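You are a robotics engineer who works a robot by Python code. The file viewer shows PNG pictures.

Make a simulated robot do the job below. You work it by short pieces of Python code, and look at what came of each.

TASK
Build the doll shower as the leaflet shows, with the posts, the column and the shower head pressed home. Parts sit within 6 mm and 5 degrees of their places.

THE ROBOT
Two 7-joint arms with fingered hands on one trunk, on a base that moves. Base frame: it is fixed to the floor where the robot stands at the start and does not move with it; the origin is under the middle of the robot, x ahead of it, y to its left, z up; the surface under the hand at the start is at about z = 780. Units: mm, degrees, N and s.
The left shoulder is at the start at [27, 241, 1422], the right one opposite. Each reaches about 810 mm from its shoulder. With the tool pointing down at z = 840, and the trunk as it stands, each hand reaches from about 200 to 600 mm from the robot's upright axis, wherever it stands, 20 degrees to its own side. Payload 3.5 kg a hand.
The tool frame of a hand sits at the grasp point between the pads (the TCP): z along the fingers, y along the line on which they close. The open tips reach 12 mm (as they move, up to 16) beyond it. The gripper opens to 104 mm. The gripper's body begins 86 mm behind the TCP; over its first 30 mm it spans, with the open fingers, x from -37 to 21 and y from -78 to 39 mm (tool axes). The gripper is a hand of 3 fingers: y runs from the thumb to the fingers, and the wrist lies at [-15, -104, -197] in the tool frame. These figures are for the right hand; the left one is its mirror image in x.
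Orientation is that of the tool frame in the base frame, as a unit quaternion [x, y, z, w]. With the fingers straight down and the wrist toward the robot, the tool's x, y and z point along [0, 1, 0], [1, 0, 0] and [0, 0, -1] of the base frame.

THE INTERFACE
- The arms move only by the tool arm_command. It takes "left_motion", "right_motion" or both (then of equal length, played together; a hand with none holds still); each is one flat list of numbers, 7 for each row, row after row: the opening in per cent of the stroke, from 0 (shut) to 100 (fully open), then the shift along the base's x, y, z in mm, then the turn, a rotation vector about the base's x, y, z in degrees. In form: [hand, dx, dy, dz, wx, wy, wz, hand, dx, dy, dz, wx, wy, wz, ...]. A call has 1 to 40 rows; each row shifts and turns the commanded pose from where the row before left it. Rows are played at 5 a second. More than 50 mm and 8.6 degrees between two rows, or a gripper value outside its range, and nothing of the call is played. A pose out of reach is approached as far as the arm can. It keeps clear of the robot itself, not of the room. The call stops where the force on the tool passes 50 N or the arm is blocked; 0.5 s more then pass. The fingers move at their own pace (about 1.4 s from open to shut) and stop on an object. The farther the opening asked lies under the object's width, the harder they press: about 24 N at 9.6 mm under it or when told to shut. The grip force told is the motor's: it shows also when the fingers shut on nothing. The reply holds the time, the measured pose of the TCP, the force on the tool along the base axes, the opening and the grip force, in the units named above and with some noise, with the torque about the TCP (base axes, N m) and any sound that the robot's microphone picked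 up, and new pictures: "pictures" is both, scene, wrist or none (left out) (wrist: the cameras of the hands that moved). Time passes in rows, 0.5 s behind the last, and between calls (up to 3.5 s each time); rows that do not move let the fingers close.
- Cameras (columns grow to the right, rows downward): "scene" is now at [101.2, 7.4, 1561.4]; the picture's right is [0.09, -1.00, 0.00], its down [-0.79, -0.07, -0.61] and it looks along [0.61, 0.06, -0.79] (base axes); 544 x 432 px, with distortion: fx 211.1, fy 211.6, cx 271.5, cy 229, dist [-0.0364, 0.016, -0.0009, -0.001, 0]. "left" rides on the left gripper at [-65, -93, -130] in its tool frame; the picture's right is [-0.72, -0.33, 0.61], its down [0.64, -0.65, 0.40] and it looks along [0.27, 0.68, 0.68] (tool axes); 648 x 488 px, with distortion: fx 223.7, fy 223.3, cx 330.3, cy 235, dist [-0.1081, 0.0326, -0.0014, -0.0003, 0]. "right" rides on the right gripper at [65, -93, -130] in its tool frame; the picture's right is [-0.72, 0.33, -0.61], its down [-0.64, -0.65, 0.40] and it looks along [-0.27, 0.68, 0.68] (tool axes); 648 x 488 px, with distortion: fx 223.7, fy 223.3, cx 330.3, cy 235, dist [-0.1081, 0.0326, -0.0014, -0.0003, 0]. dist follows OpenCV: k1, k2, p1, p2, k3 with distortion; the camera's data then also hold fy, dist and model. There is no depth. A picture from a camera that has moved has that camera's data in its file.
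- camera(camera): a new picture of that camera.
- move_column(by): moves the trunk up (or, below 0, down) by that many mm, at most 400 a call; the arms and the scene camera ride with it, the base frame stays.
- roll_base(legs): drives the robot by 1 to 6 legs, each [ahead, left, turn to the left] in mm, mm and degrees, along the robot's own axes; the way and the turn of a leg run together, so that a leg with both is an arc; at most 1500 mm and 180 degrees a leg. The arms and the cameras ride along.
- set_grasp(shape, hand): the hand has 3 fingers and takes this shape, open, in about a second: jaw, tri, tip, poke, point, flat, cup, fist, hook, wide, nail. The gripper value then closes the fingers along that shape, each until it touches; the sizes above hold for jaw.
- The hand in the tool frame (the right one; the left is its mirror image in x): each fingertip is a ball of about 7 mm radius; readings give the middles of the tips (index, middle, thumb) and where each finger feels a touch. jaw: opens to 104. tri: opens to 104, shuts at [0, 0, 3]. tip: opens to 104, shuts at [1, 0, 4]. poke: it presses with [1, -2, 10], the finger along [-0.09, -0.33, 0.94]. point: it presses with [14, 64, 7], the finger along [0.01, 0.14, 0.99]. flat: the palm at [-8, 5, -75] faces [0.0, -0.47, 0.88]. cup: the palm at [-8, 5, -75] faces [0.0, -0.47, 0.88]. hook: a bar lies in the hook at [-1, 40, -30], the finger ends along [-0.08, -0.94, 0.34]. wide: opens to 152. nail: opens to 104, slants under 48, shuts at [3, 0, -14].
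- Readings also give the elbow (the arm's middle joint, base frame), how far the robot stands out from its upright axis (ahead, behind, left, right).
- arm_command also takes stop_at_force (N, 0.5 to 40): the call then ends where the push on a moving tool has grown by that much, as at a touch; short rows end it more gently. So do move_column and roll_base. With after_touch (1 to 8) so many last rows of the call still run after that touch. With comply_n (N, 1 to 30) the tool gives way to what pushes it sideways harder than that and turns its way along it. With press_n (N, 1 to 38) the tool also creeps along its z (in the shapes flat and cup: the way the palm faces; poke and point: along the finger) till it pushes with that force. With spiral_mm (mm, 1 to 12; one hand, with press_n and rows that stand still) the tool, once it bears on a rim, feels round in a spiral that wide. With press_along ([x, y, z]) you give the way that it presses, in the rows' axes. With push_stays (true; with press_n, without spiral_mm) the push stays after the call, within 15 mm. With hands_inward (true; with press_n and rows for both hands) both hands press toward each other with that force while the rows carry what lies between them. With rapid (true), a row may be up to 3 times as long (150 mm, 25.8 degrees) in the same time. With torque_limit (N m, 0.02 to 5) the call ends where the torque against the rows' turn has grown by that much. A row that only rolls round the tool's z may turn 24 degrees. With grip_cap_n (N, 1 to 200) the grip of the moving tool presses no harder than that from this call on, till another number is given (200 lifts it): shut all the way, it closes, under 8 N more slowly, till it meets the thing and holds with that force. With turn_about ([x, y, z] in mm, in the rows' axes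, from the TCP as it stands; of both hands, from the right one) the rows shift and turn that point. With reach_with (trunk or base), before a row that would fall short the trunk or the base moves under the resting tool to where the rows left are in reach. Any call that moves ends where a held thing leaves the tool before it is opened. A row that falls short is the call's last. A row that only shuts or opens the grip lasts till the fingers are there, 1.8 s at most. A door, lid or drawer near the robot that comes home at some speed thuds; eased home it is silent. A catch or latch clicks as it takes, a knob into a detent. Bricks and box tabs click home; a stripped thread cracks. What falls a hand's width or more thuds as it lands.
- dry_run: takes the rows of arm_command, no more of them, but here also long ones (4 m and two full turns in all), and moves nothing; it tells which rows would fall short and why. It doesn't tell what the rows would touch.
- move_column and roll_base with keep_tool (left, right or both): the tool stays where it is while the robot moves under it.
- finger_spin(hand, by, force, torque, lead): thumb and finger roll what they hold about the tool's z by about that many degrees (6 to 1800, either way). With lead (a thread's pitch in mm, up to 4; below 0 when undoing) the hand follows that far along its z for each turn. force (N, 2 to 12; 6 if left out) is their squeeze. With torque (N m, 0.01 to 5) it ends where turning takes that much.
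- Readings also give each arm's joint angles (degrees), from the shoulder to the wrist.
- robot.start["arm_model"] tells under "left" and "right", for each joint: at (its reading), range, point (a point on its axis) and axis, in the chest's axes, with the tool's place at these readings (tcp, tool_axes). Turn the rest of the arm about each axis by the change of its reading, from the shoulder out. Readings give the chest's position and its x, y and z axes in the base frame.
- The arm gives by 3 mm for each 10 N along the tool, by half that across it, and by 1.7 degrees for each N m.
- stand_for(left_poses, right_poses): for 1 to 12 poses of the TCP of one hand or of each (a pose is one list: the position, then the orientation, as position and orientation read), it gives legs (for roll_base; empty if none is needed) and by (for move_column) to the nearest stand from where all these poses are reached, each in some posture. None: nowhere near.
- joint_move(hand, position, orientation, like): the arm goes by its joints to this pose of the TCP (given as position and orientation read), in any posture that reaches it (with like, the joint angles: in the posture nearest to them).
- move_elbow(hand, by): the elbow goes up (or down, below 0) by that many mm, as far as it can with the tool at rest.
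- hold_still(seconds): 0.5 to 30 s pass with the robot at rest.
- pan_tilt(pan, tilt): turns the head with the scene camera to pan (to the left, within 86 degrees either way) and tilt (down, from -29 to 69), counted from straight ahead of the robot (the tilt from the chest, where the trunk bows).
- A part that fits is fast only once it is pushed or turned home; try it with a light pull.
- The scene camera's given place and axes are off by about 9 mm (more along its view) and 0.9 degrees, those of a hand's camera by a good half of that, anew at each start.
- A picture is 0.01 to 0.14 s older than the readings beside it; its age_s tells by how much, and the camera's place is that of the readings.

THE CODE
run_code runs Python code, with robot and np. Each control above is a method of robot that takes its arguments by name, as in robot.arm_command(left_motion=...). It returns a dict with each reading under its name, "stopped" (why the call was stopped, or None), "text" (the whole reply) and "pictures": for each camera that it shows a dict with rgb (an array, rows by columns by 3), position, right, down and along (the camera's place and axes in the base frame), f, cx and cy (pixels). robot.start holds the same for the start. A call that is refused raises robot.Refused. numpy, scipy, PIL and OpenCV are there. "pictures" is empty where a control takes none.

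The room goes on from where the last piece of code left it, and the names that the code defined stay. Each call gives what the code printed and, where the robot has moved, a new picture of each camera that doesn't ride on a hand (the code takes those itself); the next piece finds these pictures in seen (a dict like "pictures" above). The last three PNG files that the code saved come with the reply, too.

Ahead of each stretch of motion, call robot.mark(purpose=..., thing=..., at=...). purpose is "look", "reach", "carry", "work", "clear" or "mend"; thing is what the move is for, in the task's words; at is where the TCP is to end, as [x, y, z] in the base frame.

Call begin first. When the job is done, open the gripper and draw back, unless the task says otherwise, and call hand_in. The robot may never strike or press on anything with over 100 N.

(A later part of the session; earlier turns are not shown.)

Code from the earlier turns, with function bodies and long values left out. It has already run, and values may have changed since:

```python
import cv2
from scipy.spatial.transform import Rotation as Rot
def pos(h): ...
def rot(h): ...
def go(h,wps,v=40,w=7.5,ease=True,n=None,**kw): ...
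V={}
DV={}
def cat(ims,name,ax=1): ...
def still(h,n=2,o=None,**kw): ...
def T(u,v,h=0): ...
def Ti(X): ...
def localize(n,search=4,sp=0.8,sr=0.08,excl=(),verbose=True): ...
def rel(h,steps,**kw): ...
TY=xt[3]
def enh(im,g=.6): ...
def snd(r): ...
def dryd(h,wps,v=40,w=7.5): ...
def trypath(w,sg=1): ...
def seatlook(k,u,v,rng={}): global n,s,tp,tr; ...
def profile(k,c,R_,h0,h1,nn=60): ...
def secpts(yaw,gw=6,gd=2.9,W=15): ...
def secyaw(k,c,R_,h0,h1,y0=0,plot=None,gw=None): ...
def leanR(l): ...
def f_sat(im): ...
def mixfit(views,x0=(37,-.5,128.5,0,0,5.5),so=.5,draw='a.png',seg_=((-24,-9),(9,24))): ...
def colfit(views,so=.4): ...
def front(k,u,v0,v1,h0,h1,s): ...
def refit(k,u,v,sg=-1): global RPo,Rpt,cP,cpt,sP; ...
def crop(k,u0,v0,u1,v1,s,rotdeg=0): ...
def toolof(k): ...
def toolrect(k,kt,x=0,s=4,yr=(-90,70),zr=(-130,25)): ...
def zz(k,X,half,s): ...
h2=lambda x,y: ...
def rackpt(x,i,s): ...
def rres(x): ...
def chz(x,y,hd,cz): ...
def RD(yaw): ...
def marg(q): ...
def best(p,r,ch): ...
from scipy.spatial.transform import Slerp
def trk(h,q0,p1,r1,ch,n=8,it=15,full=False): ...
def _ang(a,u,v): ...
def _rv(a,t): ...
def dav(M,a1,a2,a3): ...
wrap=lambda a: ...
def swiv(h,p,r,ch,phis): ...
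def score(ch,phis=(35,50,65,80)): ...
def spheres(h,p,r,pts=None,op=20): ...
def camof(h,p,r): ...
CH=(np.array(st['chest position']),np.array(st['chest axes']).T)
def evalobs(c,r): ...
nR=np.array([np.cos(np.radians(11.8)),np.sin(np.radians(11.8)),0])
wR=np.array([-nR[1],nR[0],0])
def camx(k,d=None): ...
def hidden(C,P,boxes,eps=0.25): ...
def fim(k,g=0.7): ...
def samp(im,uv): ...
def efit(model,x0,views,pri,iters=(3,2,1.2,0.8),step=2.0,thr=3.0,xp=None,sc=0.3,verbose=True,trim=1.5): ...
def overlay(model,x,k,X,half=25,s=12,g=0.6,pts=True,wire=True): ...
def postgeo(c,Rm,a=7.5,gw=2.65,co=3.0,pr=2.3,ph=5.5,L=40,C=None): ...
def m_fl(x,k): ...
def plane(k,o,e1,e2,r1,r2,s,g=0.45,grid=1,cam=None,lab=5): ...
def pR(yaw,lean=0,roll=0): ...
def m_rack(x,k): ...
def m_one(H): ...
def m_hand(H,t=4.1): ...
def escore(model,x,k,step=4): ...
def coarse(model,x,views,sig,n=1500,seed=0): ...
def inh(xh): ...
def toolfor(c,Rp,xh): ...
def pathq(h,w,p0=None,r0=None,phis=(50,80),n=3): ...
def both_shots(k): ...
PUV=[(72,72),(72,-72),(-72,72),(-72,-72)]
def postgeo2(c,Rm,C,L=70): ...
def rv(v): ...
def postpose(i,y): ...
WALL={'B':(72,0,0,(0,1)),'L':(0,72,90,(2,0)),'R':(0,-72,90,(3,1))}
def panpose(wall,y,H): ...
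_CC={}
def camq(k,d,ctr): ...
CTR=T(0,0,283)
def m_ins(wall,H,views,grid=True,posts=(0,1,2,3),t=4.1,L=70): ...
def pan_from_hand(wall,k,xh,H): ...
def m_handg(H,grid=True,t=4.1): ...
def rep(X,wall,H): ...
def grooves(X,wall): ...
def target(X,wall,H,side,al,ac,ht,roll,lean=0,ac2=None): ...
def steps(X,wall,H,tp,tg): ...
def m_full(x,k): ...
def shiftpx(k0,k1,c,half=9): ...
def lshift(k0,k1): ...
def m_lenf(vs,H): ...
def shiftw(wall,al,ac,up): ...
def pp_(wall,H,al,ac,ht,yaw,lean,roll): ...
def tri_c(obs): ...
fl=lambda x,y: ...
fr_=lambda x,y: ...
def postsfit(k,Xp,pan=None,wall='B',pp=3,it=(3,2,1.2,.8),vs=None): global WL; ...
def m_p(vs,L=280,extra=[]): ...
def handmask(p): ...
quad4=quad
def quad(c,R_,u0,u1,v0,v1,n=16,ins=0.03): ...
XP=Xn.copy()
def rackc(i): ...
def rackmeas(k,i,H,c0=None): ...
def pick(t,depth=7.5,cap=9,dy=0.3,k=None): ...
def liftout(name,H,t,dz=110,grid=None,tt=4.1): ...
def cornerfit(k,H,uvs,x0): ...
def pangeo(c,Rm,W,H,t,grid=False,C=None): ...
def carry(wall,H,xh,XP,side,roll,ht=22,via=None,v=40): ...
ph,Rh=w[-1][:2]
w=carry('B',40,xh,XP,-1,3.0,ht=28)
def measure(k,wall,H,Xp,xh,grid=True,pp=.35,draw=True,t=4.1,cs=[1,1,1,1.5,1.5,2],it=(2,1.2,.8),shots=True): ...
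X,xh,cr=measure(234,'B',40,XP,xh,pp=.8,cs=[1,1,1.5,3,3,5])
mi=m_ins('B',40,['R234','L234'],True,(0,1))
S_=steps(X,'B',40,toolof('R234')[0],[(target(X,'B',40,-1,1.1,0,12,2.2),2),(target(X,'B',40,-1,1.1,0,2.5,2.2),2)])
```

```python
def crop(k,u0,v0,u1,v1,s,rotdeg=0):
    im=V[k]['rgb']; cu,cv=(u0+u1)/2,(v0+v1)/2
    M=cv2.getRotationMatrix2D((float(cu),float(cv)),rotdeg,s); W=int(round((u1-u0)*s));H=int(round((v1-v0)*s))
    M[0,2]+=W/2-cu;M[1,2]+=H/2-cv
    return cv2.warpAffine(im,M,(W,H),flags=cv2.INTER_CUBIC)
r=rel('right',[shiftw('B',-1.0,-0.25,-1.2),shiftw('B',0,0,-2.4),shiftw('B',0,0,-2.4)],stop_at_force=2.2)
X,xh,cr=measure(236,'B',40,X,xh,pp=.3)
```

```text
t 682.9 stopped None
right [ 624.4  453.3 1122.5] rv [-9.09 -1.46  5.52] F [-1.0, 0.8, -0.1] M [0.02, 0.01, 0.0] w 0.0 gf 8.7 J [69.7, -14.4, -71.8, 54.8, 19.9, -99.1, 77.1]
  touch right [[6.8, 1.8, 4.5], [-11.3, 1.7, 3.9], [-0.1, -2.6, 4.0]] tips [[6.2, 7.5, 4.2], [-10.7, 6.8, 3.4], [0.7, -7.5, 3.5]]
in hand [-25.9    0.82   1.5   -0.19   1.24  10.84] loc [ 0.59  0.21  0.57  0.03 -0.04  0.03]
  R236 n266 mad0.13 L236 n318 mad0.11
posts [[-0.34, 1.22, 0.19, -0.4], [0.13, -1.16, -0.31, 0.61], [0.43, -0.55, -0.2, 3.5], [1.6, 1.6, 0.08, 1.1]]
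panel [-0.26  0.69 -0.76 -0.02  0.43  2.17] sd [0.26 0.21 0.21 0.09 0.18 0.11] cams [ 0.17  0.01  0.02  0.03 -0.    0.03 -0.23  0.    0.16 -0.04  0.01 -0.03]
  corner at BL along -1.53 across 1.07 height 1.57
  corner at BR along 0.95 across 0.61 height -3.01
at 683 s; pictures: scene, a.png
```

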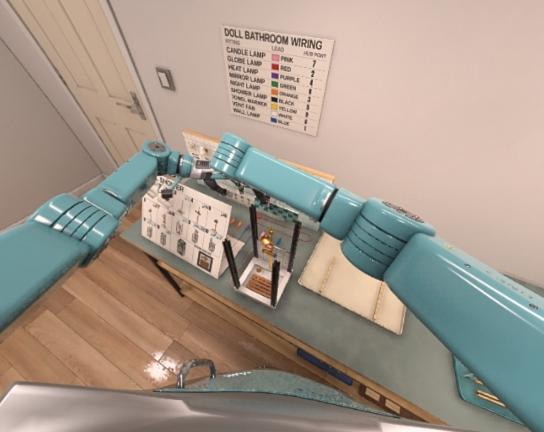

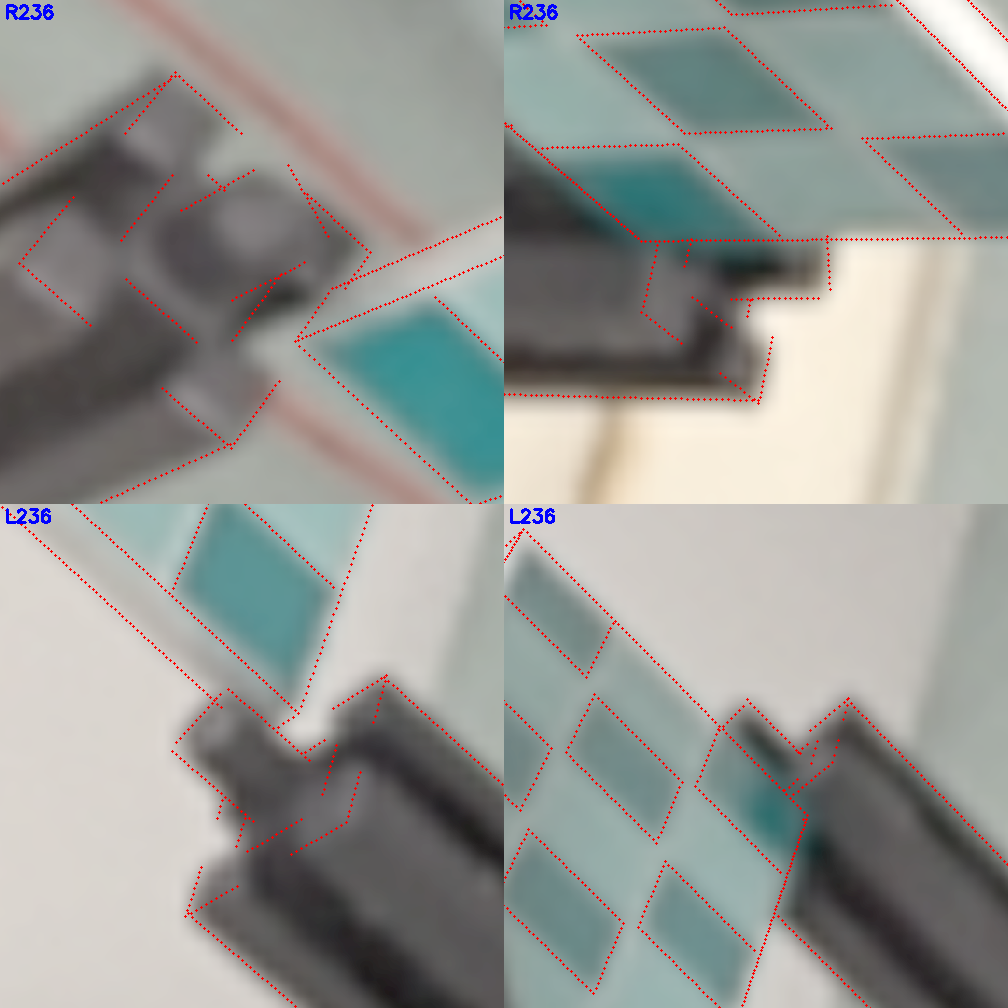

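```python
r=rel('right',[shiftw('B',0.3,-1.0,-0.4),shiftw('B',0,0,-2),shiftw('B',0,0,-2)],stop_at_force=2.2)
X,xh,cr=measure(237,'B',40,X,xh,pp=.4)
```

```text
t 684.0 stopped None
right [ 621.4  455.  1118. ] rv [-9.09 -1.46  5.52] F [-0.5, 1.2, -0.3] M [0.02, 0.01, 0.0] w 0.0 gf 9.1 J [71.8, -13.9, -76.5, 54.4, 24.9, -97.6, 79.8]
  touch right [[6.1, 1.8, 3.4], [-10.5, 2.9, 5.7], [0.5, -1.3, 3.9]] tips [[6.2, 7.5, 4.2], [-11.3, 8.0, 5.5], [-0.9, -7.0, 2.5]]
in hand [-26.2    0.95   2.39  -0.58   1.95  13.46] loc [ 0.65 -0.52 -0.65  0.02  0.02  0.01]
  R237 n261 mad0.16 L237 n310 mad0.13
posts [[-0.4, 1.06, 0.18, -0.6], [0.18, -1.14, -0.33, 0.6], [0.43, -0.55, -0.2, 3.5], [1.6, 1.6, 0.08, 1.1]]
panel [ 2.17 -0.91 -6.15 -0.6   1.69  5.15] sd [0.27 0.23 0.21 0.09 0.2  0.11] cams [ 0.2   0.05  0.    0.02 -0.02  0.05 -0.25  0.05  0.2  -0.03  0.02 -0.04]
  corner at BL along 0.84 across -0.98 height -0.33
  corner at BR along 3.59 across -0.51 height -11.86
at 684 s; pictures: scene, a.png
```

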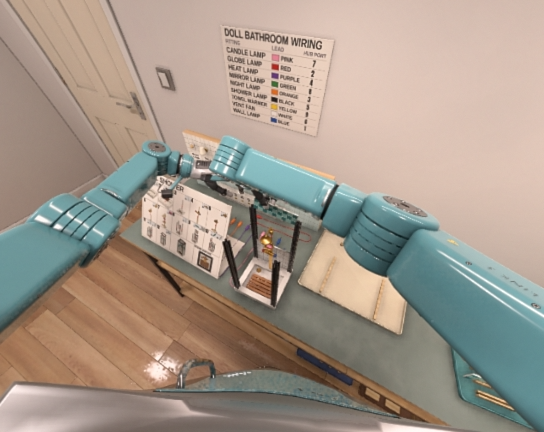

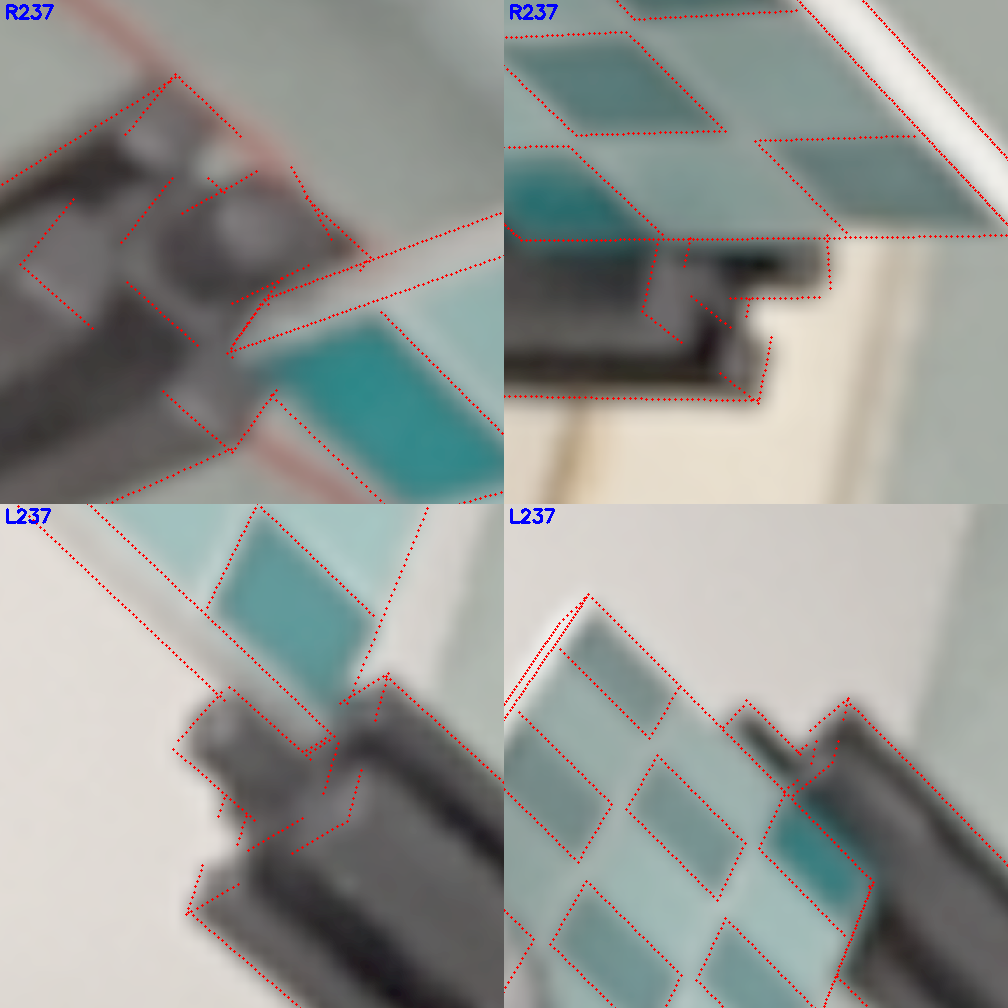

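```python
S_=steps(X,'B',40,toolof('R237')[0],[(target(X,'B',40,1,0.3,-0.6,2.0,4.5,1.5,-0.3),1),(target(X,'B',40,1,-0.9,0,2.0,3.5,1.2,0),2)])
print(np.round(S_,2))
r=rel('right',S_,stop_at_force=2.5)
X,xh,cr=measure(238,'B',40,X,xh,pp=.3,cs=[1,1,1,2,2,3])
```

```text
[[ 0.13 -0.17  2.83 -0.63 -0.27 -0.22]
 [ 0.21 -0.3   0.38 -0.48 -0.2  -0.05]
 [ 0.21 -0.3   0.38 -0.48 -0.2  -0.05]]
t 685.0 stopped None
right [ 623.8  452.6 1121.4] rv [-10.79  -2.35   4.79] F [-1.2, 0.8, 0.6] M [0.02, 0.0, 0.06] w 0.0 gf 8.6 J [75.0, -14.6, -81.9, 52.5, 30.5, -97.2, 81.9]
  touch right [[6.4, 1.7, 3.9], [-12.7, 2.8, 4.3], [-0.8, -2.2, 4.2]] tips [[6.2, 7.5, 4.2], [-12.3, 7.9, 4.4], [-0.9, -7.0, 2.5]]
in hand [-26.2    0.94   1.52  -0.21   2.09  11.31] loc [-0.7  -0.27  0.1   0.02 -0.06 -0.01]
  R238 n275 mad0.16 L238 n328 mad0.12
posts [[-0.34, 1.13, 0.18, -0.92], [0.01, -1.37, -0.29, 0.57], [0.43, -0.55, -0.2, 3.5], [1.6, 1.6, 0.08, 1.1]]
panel [-1.63  0.46 -1.08  0.39  0.2   1.31] sd [0.27 0.21 0.21 0.09 0.18 0.11] cams [ 0.23  0.27 -0.47  0.06 -0.01  0.07 -0.08  0.11  0.22 -0.04  0.02 -0.02]
  corner at BL along -2.77 across 1.34 height 0.27
  corner at BR along -0.23 across 0.05 height -2.35
at 685 s; pictures: scene, a.png
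```

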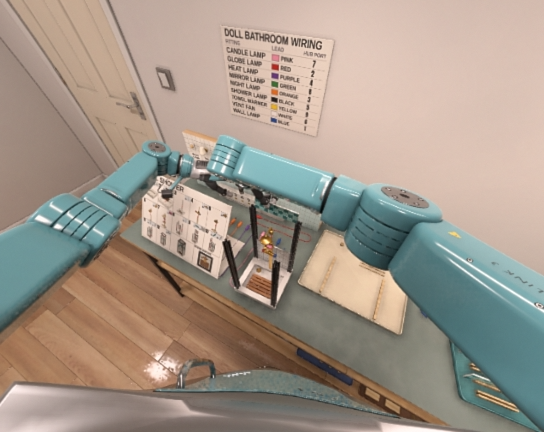

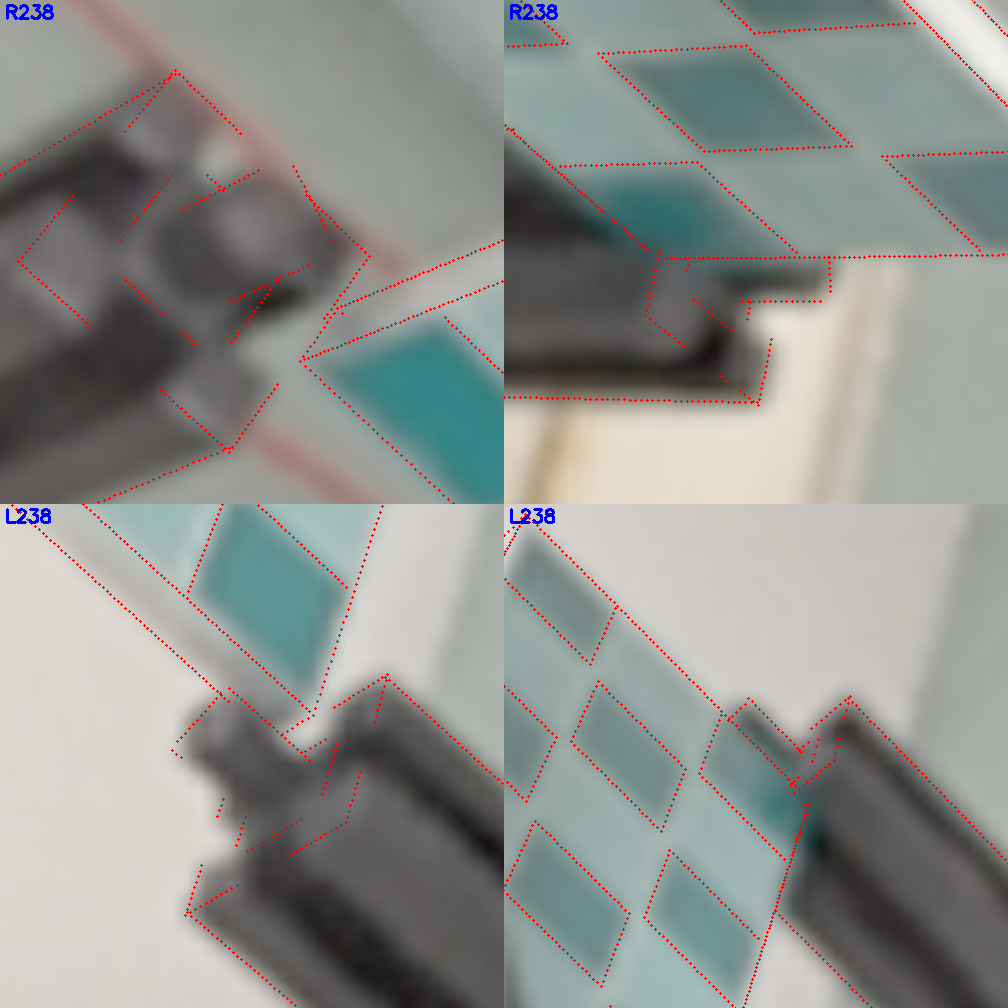

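```python
r=rel('right',[shiftw('B',1.3,-1.1,0.5)],stop_at_force=2.5)
X,xh,cr=measure(239,'B',40,X,xh,pp=.3,draw=False)
if abs(cr[0,1])<0.55 and -2.3<cr[0,0]<0.5:
    r=rel('right',[shiftw('B',0,0,-1.6),shiftw('B',0,0,-1.8)],stop_at_force=2.2)
    X,xh,cr=measure(240,'B',40,X,xh,pp=.3)
```

```text
t 685.7 stopped None
right [ 622.4  455.1 1122.8] rv [-10.79  -2.35   4.79] F [-0.3, 0.3, -0.6] M [0.01, 0.02, 0.01] w 0.0 gf 9.1 J [76.2, -14.9, -84.0, 52.1, 32.9, -96.4, 82.9]
  touch right [[5.7, 2.6, 3.9], [-12.1, 3.4, 4.3], [-1.0, -2.5, 3.9]] tips [[6.2, 7.5, 4.2], [-12.3, 7.9, 4.4], [-0.9, -7.0, 2.5]]
in hand [-26.2    1.04   1.55  -0.61   1.63  11.38] loc [-0.12  0.38 -0.07  0.04  0.01 -0.  ]
  R239 n258 mad0.16 L239 n331 mad0.11
posts [[-0.38, 1.15, 0.16, -1.07], [-0.06, -1.49, -0.28, 0.54], [0.43, -0.55, -0.2, 3.5], [1.6, 1.6, 0.08, 1.1]]
panel [-0.12 -0.21 -0.36 -0.11 -0.08  1.42] sd [0.27 0.21 0.22 0.09 0.19 0.11] cams [ 0.23  0.15 -0.13  0.05 -0.02  0.04 -0.06  0.09  0.15 -0.03  0.02 -0.03]
  corner at BL along -1.29 across 0.14 height 1.12
  corner at BR along 1.39 across 0.02 height -1.77
t 686.4 stopped None
right [ 621.6  455.3 1118.3] rv [-10.79  -2.35   4.79] F [-0.3, -0.7, -0.3] M [0.01, -0.01, -0.04] w 0.0 gf 9.1 J [75.8, -15.2, -84.1, 51.4, 32.6, -96.0, 82.9]
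  touch right [[6.7, 1.3, 4.0], [-12.0, 3.2, 3.7], [-1.1, -2.2, 3.3]] tips [[6.2, 7.5, 4.2], [-12.3, 7.9, 4.4], [-0.9, -7.0, 2.5]]
in hand [-26.04   0.9    1.14  -0.99   1.07  11.49] loc [ 0.38  0.11  0.43 -0.01 -0.01  0.03]
  R240 n260 mad0.17 L240 n325 mad0.12
posts [[-0.42, 1.09, 0.14, -1.34], [-0.12, -1.52, -0.29, 0.45], [0.43, -0.55, -0.2, 3.5], [1.6, 1.6, 0.08, 1.1]]
panel [ 0.64 -0.49 -3.77 -0.16 -0.37  1.04] sd [0.27 0.21 0.22 0.09 0.19 0.11] cams [ 0.24  0.19 -0.09  0.05 -0.01  0.05 -0.11  0.03  0.32 -0.04  0.01 -0.03]
  corner at BL along -0.47 across -0.13 height -2.71
  corner at BR along 2.17 across -0.14 height -4.72
at 686 s; pictures: scene, a.png
```

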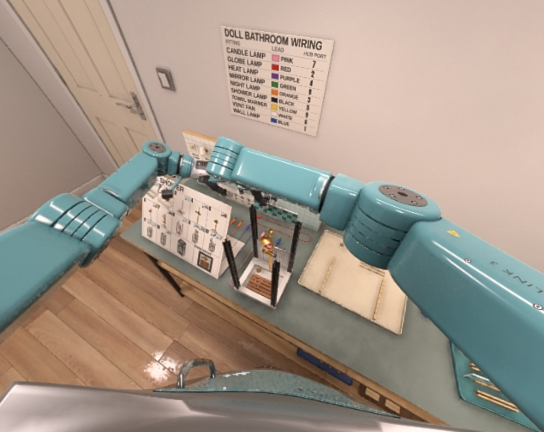

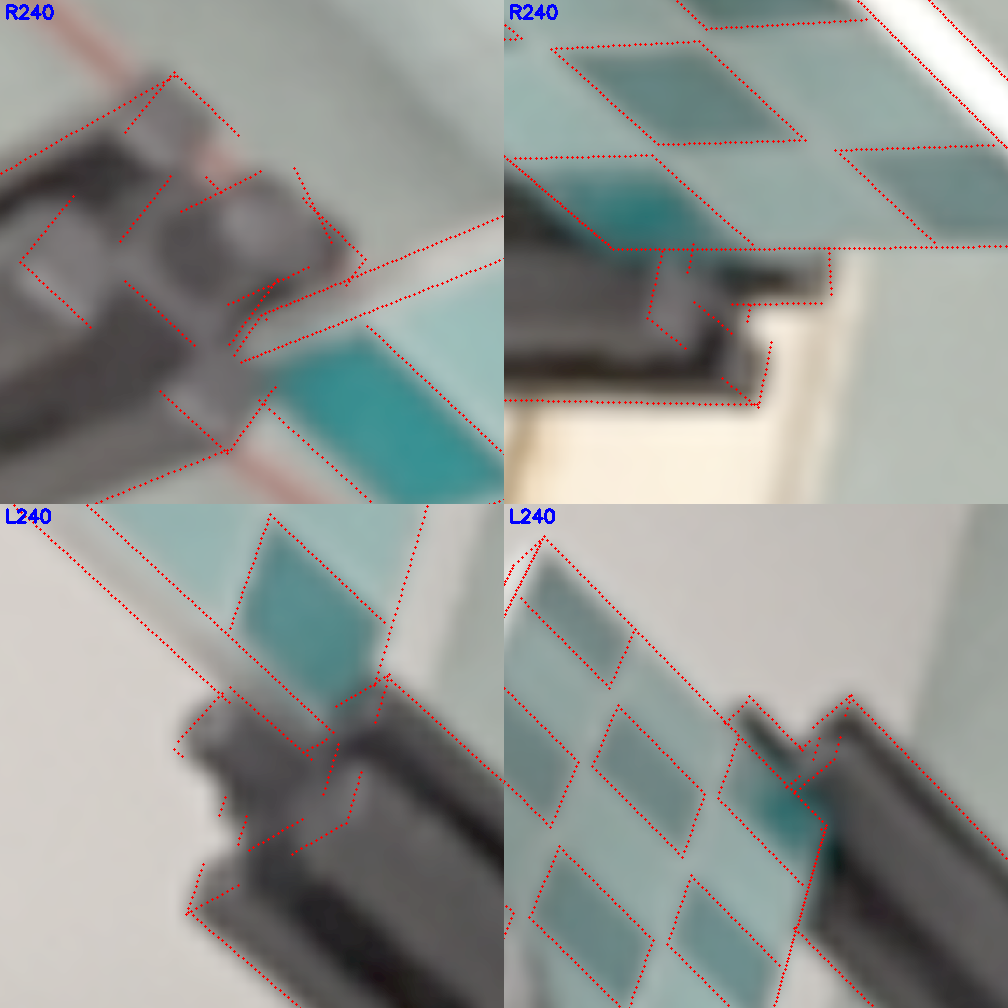

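```python
r=rel('right',[shiftw('B',-0.8,0.1,-3),shiftw('B',0,0,-7)]+[shiftw('B',0,0.03,-10)]*5,stop_at_force=2.2)
X,xh,cr=measure(241,'B',40,X,xh,pp=.6,draw=False)
print(Ti(pos('right')))
mi=m_ins('B',40,['R241','L241'],True,(0,1))
cat([overlay(mi,X,'L241',(400,170),(100,100),4.4,0.8,False),overlay(mi,X,'R241',(340,290),(120,100),4.4,0.8,False)],'b.png')
dryd('right',[(pos('right')+[0,0,-60],rot('right'),0)],10)
```

```text
t 689.3 stopped None
right [ 621.7  454.2 1058.4] rv [-10.79  -2.35   4.79] F [0.5, 1.0, -1.2] M [-0.02, 0.05, 0.03] w 0.0 gf 8.7 J [69.8, -17.7, -86.6, 43.4, 28.8, -88.6, 83.8]
  touch right [[5.9, 1.4, 4.1], [-12.7, 2.4, 3.9], [-1.2, -1.8, 4.0]] tips [[6.2, 7.5, 4.2], [-12.3, 7.9, 4.4], [-0.9, -7.0, 2.5]]
in hand [-25.73  -0.     0.15  -0.15   1.48  10.98] loc [-0.49 -0.09  0.77  0.11 -0.02  0.07]
  R241 n243 mad0.19 L241 n240 mad0.13
posts [[-0.62, 0.94, 0.15, -1.16], [-0.31, -1.57, -0.27, 0.18], [0.43, -0.55, -0.2, 3.5], [1.6, 1.6, 0.08, 1.1]]
panel [ -0.55  -0.7  -63.38   0.83  -0.56   0.35] sd [0.39 0.29 0.33 0.13 0.21 0.17] cams [ 0.39  0.07 -0.44  0.01  0.02  0.04 -0.3   0.03  0.25 -0.01  0.   -0.04]
  corner at BL along -1.50 across 0.99 height -63.14
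  corner at BR along 1.02 across -1.34 height -63.55
[ 70.53  24.23 256.48]
rows 7
at 689 s; pictures: scene, b.png
```

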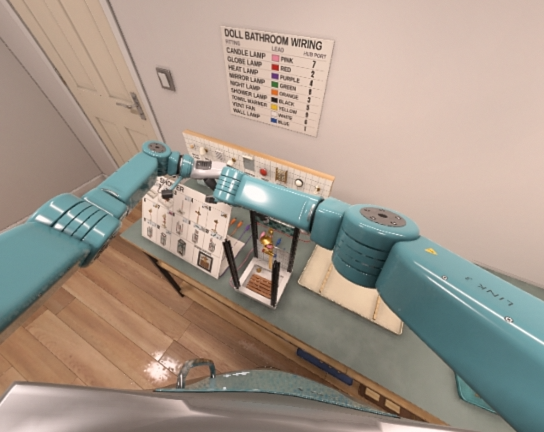

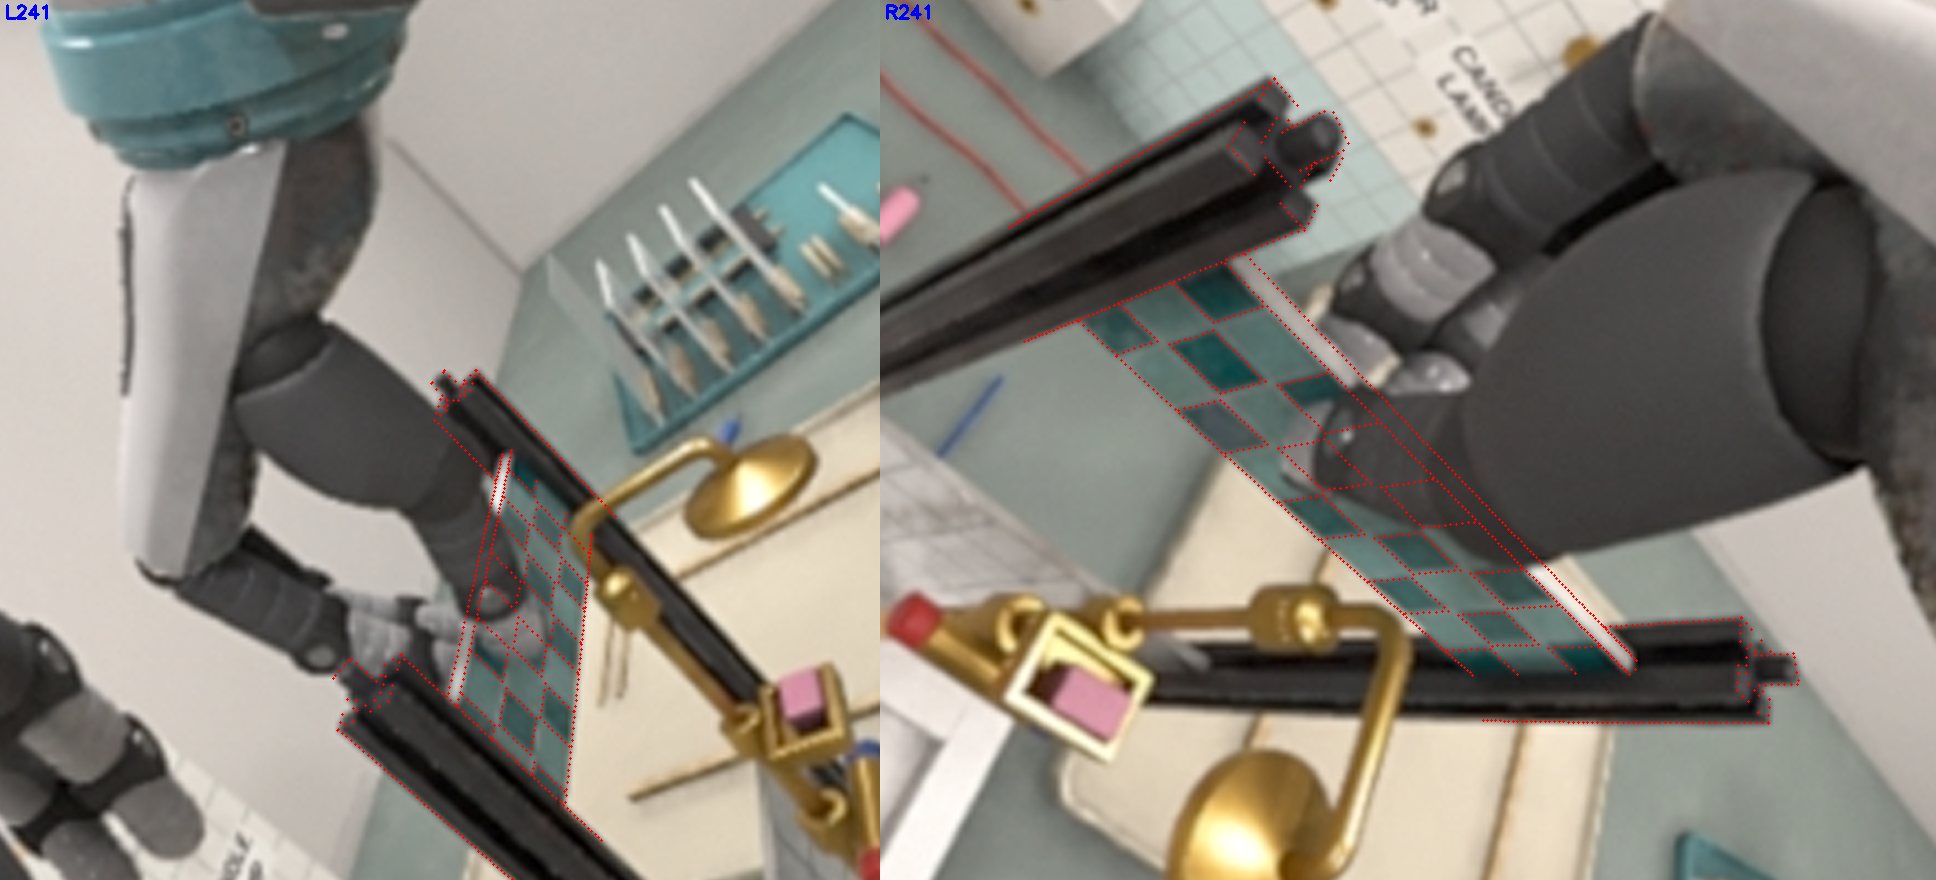

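```python
r=rel('right',[shiftw('B',0.0,0.05,-11)]*5,stop_at_force=2.2)
X2,xh,cr=measure(242,'B',40,X,xh,pp=.3,draw=False)
print(Ti(pos('right')))
mi=m_ins('B',40,['R242','L242'],True,(0,1))
cat([overlay(mi,X2,'L242',(430,190),(80,80),6,0.6,False,False),overlay(mi,X2,'R242',(350,290),(120,100),4.2,0.6,False,False)],'b.png')
cat([overlay(mi,X2,'R242',T(72,-66,185),25,16,0.45,False,w_) for w_ in (True,False)],'a.png')
```

```text
t 691.9 stopped None
right [ 620.7  454.2 1004.9] rv [-10.71  -2.27   4.79] F [0.3, 1.0, -0.8] M [0.06, -0.04, 0.0] w 0.0 gf 9.0 J [64.4, -23.6, -88.4, 28.2, 25.7, -78.1, 83.2]
  touch right [[5.9, 1.7, 4.7], [-12.7, 2.6, 3.5], [-0.9, -1.8, 2.5]] tips [[6.2, 7.5, 4.2], [-12.3, 7.9, 4.4], [-0.9, -7.0, 2.5]]
in hand [-25.21  -1.64  -1.99   1.35   0.94   9.08] loc [-0.97  0.3  -0.14  0.   -0.02 -0.02]
  R242 n225 mad0.12 L242 n184 mad0.17
posts [[-0.63, 1.19, 0.24, -1.09], [-0.76, -1.68, -0.27, -0.25], [0.43, -0.55, -0.2, 3.5], [1.6, 1.6, 0.08, 1.1]]
panel [  -2.14   -1.12 -117.23    1.64   -1.25   -0.8 ] sd [0.49 0.38 0.59 0.22 0.25 0.31] cams [ 0.87 -0.47 -0.58 -0.04 -0.01  0.07 -0.04  0.14 -0.06 -0.01  0.03 -0.04]
  corner at BL along -3.37 across 1.54 height -118.43
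  corner at BR along -0.43 across -2.32 height -116.05
[ 71.65  23.31 201.39]
at 692 s; pictures: scene, b.png, a.png
```

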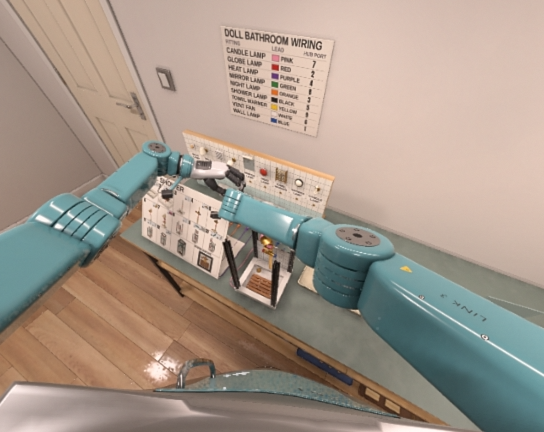

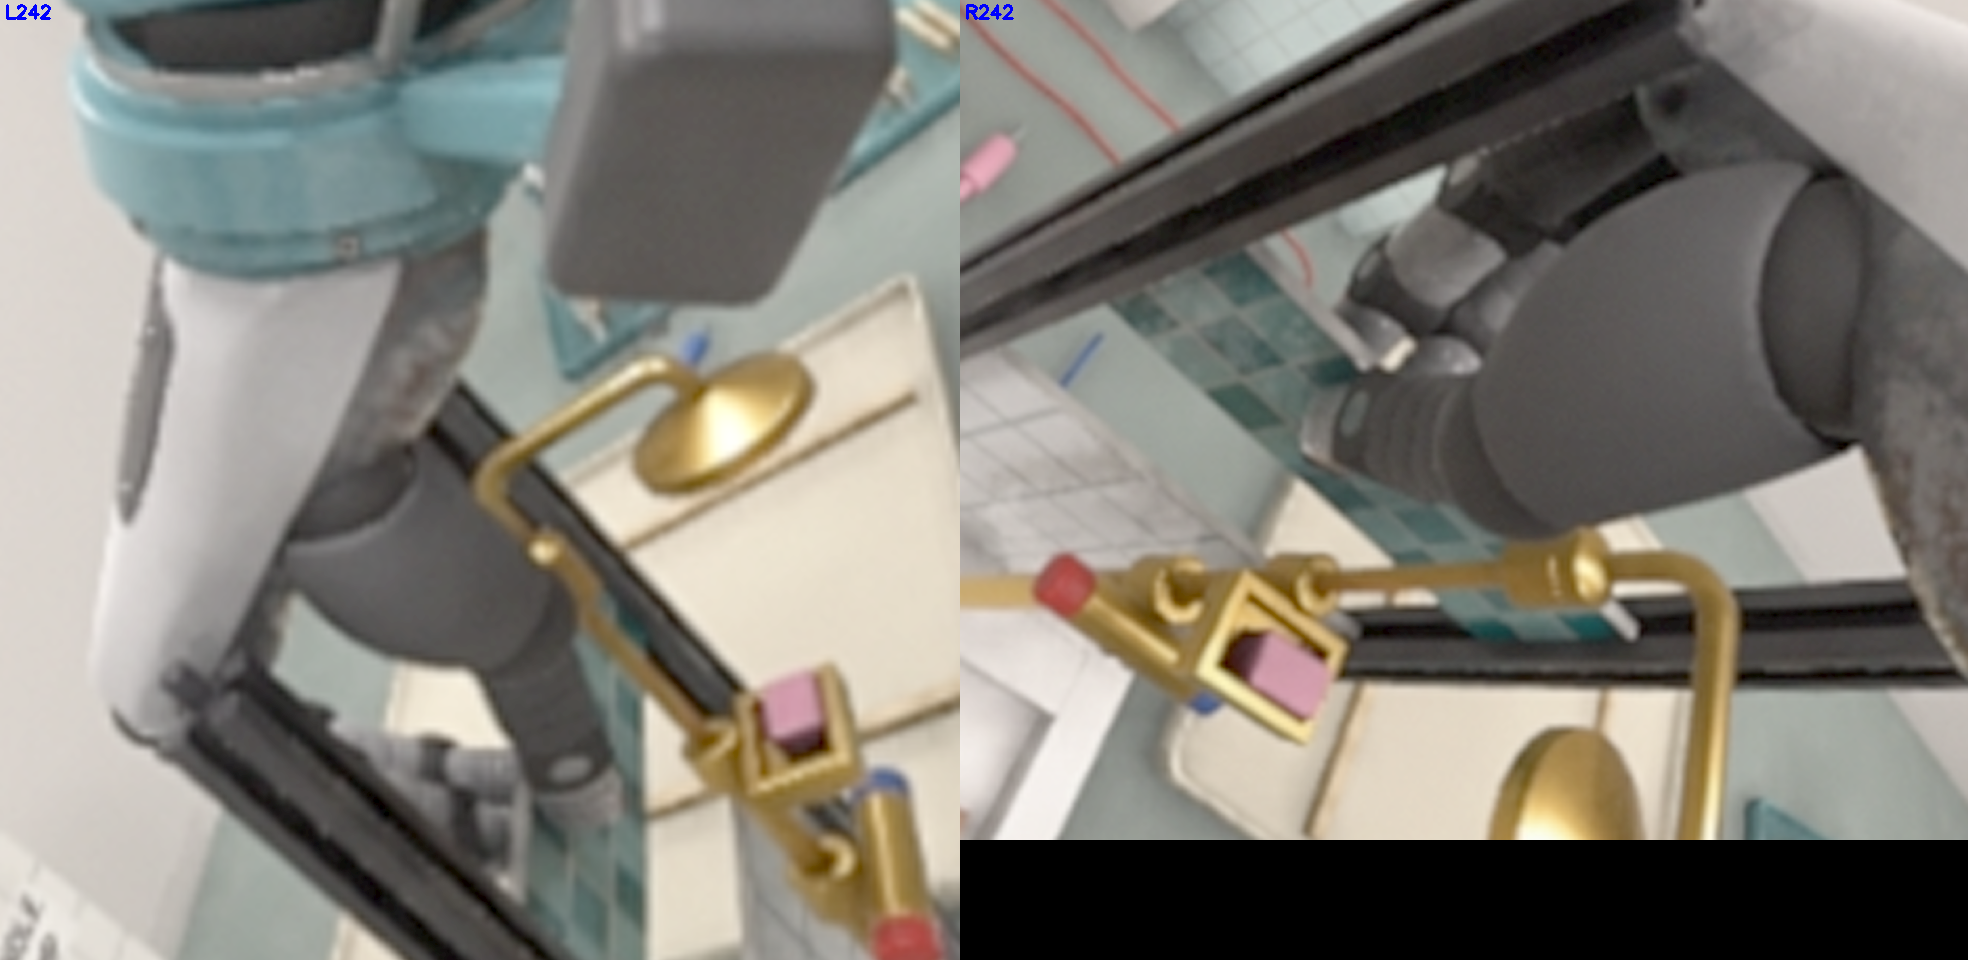

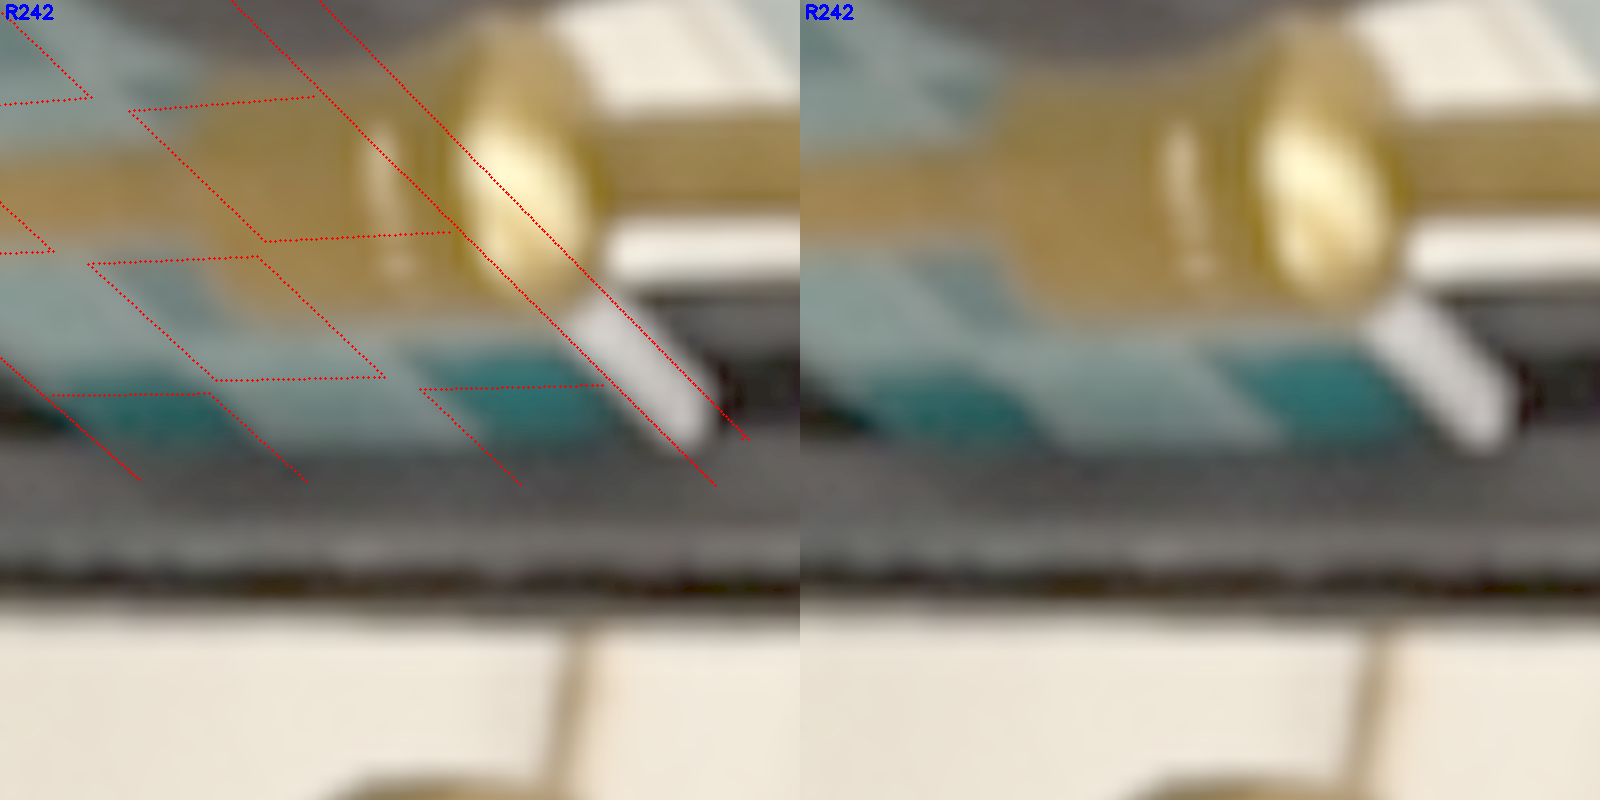

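```python
r=rel('right',[shiftw('B',0.7,0,1.5)])
robot.mark(purpose='clear',thing='mosaic strip',at=list(map(float,T(72,25,325))))
r=still('right',3,o=11); print(snd(r))
r=rel('right',[(0,0,8),(0,0,16),(0,0,24),(0,0,30),(0,0,24),(0,0,14),(0,0,6)]); both_shots(243)
cat([enh(crop('L243',360,130,600,380,4),0.8),enh(crop('R243',140,220,400,470,4),0.8)],'b.png')
```

```text
t 692.3 stopped None
right [ 621.2  455.  1006. ] rv [-10.79  -2.35   4.79] F [1.2, 0.5, 0.3] M [0.01, -0.01, -0.01] w 0.0 gf 8.6 J [64.6, -23.6, -88.2, 28.2, 25.7, -78.2, 83.1]
  touch right [[6.0, 2.0, 4.1], [-11.3, 1.9, 3.9], [-0.7, -1.3, 4.3]] tips [[6.2, 7.5, 4.2], [-12.3, 7.9, 4.4], [-0.9, -7.0, 2.5]]
t 693.9 stopped None
right [ 621.2  455.  1006.1] rv [-10.79  -2.35   4.79] F [-0.1, 0.8, 0.4] M [0.0, -0.03, 0.02] w 12.9 gf 0.1 J [64.6, -23.7, -88.2, 28.2, 25.7, -78.2, 83.0]
[]
t 695.6 stopped None
right [ 620.8  453.7 1125.8] rv [-10.72  -2.27   4.87] F [0.5, 0.4, 0.5] M [0.03, 0.01, -0.01] w 12.9 gf 0.0 J [77.8, -14.5, -85.8, 53.0, 35.6, -96.5, 83.9]
at 696 s; pictures: scene, b.png
```

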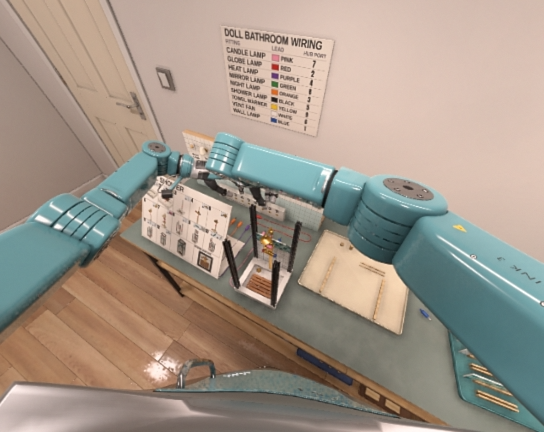

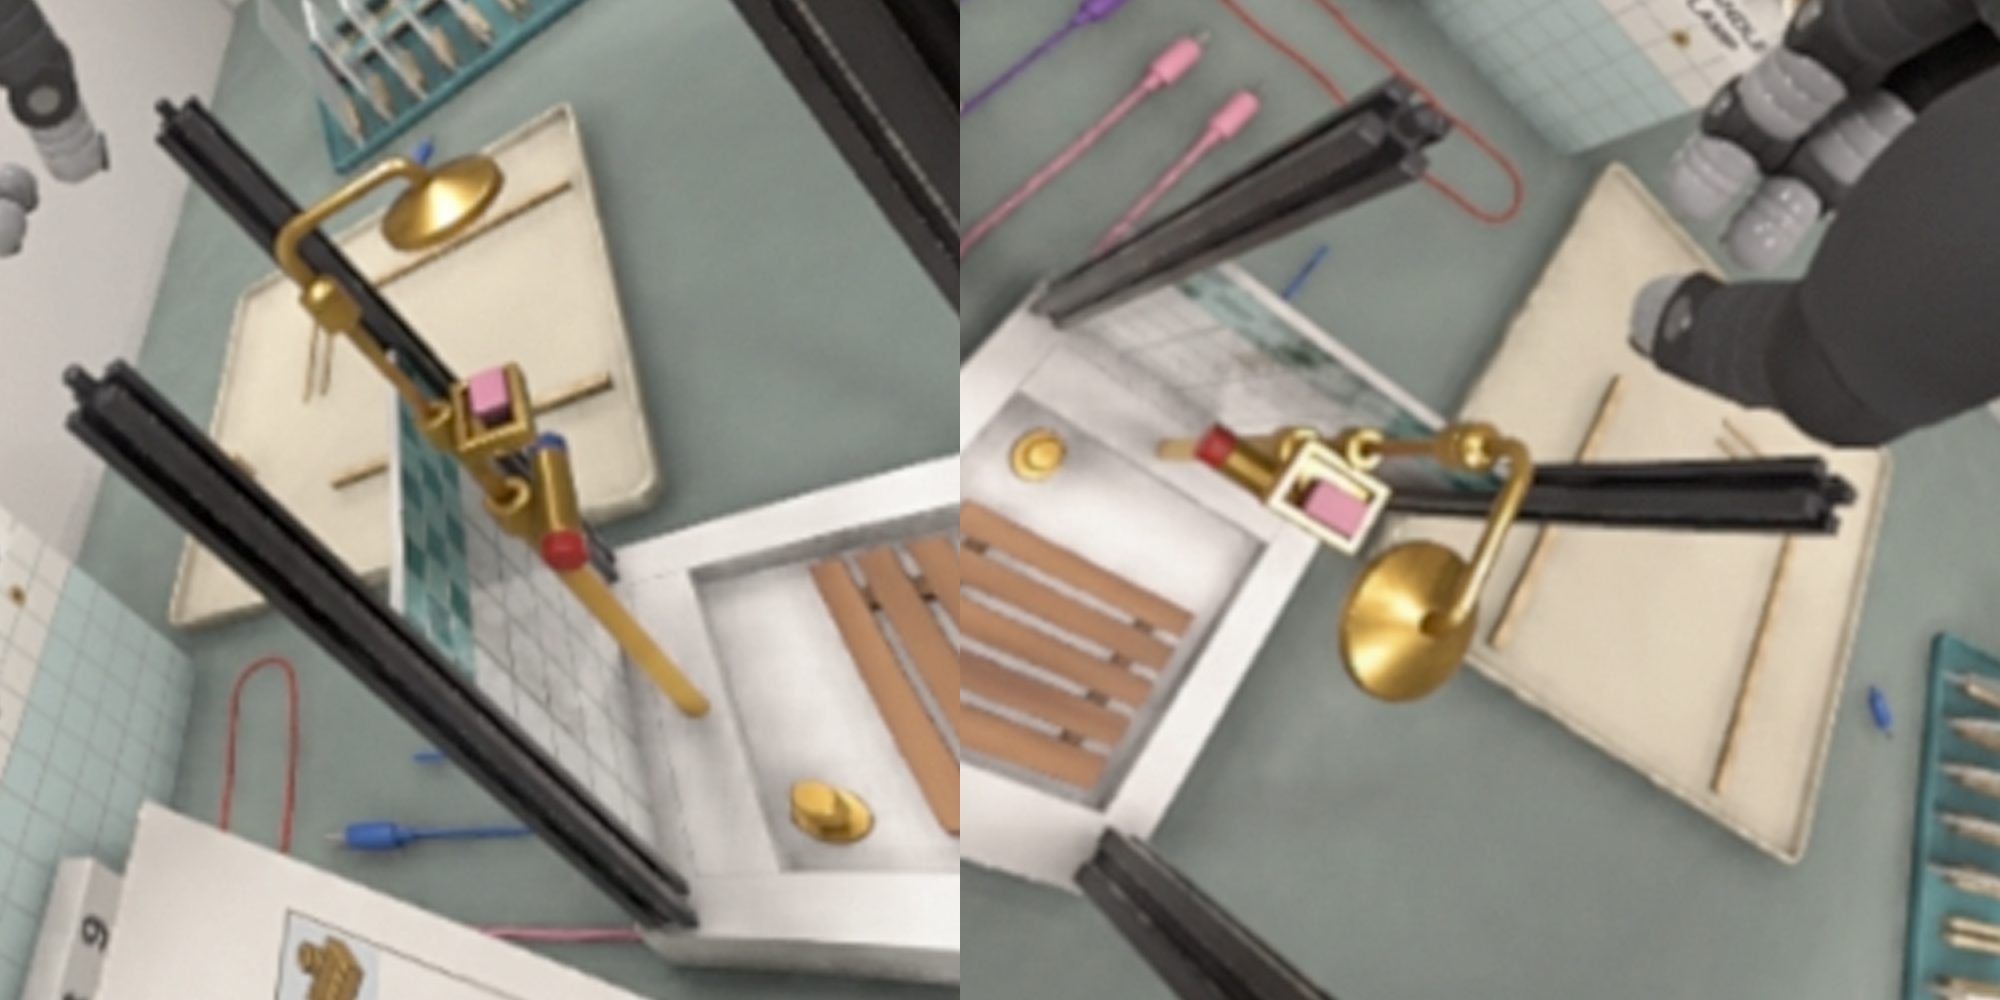

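```python
def postsnow(k,XP,free=(0,1),extra=[],it=(2.5,1.5,1,.8),draw=None):
    vs=['R%d'%k,'L%d'%k]
    for q in vs: localize(q,verbose=False); _CC.pop(q,None)
    def m(x,q):
        j=vs.index(q); cam=camq(q,x[22+6*j:28+6*j],CTR); C=cam['position']; A=[];B=[];pol=[];bx=list(extra)
        for i in range(4):
            a,b,b_=postgeo2(*postpose(i,x[4*i:4*i+4]),C,90); bx+=b_
            if i in free: A.append(a);B.append(b);pol+=[0]*len(a)
        return cam,np.vstack(A),np.vstack(B),pol,bx
    X0=XP.copy(); X0[22:]=0
    Xn=efit(m,X0,vs,np.r_[np.ravel([[2,2,.2,1.5] if i in free else [0]*4 for i in range(4)]),[0]*6,[.2,.2,.2,.03,.03,.03]*2],iters=it,step=1.5,trim=1.0)
    P_=Xn[:16].reshape(4,4); print('posts',np.round(P_,2).tolist(),'gaps back %.1f left %.1f right %.1f front %.1f'%(144+P_[0,1]-P_[1,1],144+P_[0,0]-P_[2,0],144+P_[1,0]-P_[3,0],144+P_[2,1]-P_[3,1]))
    if draw: cat([np.hstack([overlay(m,Xn,q,T(*PUV[i],287),18,12,0.55,True) for i in free]) for q in vs],draw,0)
    return Xn
XP=postsnow(243,X)
def topick(i,off,name,yawpath=None,dz=18,op=9,dy=1.7):
    g=rackc(i)+wR*off-nR*dy
    robot.mark(purpose='reach',thing=name,at=list(map(float,g-[0,0,7])))
    sl=Slerp([0,1],Rot.concatenate([rot('right'),RD(11.8)]))
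    w=[(np.array([660,290,max(pos('right')[2],1135)+5]),sl(.25),op),(np.array([705,40,1075.]),sl(.65),op),(np.r_[g[0]*.7+700*.3,-200,max(g[2]+90,960)],RD(11.8),op),(g+[0,0,60],RD(11.8),op),(g+[0,0,dz],RD(11.8),op,20)]
    return w
w=topick(3,0,'tile panel'); dryd('right',w,45)
r=go('right',w,v=45,w=7.5)
x,t=rackmeas('R244',3,120)
```

```text
R243 n166 mad0.09 L243 n200 mad0.07
posts [[0.39, 1.29, 0.21, -2.58], [-0.19, -2.57, -0.32, -0.05], [0.43, -0.55, -0.2, 3.5], [1.6, 1.6, 0.08, 1.1]] gaps back 147.9 left 144.0 right 142.2 front 141.8
rows 21
t 700.3 stopped None
right [ 691.6 -306.9  921.6] rv [-0.24 -0.08 11.77] F [0.1, -0.5, 0.1] M [0.0, 0.0, -0.01] w 9.9 gf 0.1 J [74.0, 83.5, -147.0, 68.4, 72.0, 20.1, 40.1]
  R244 n66 mad0.13
[ 694.06 -307.32  902.21   12.41    0.07    0.07] [0.39 0.18 0.73 0.24 0.24 0.14] in tool [-1.3  2.8 19.9]
at 700 s; pictures: scene, a.png
```

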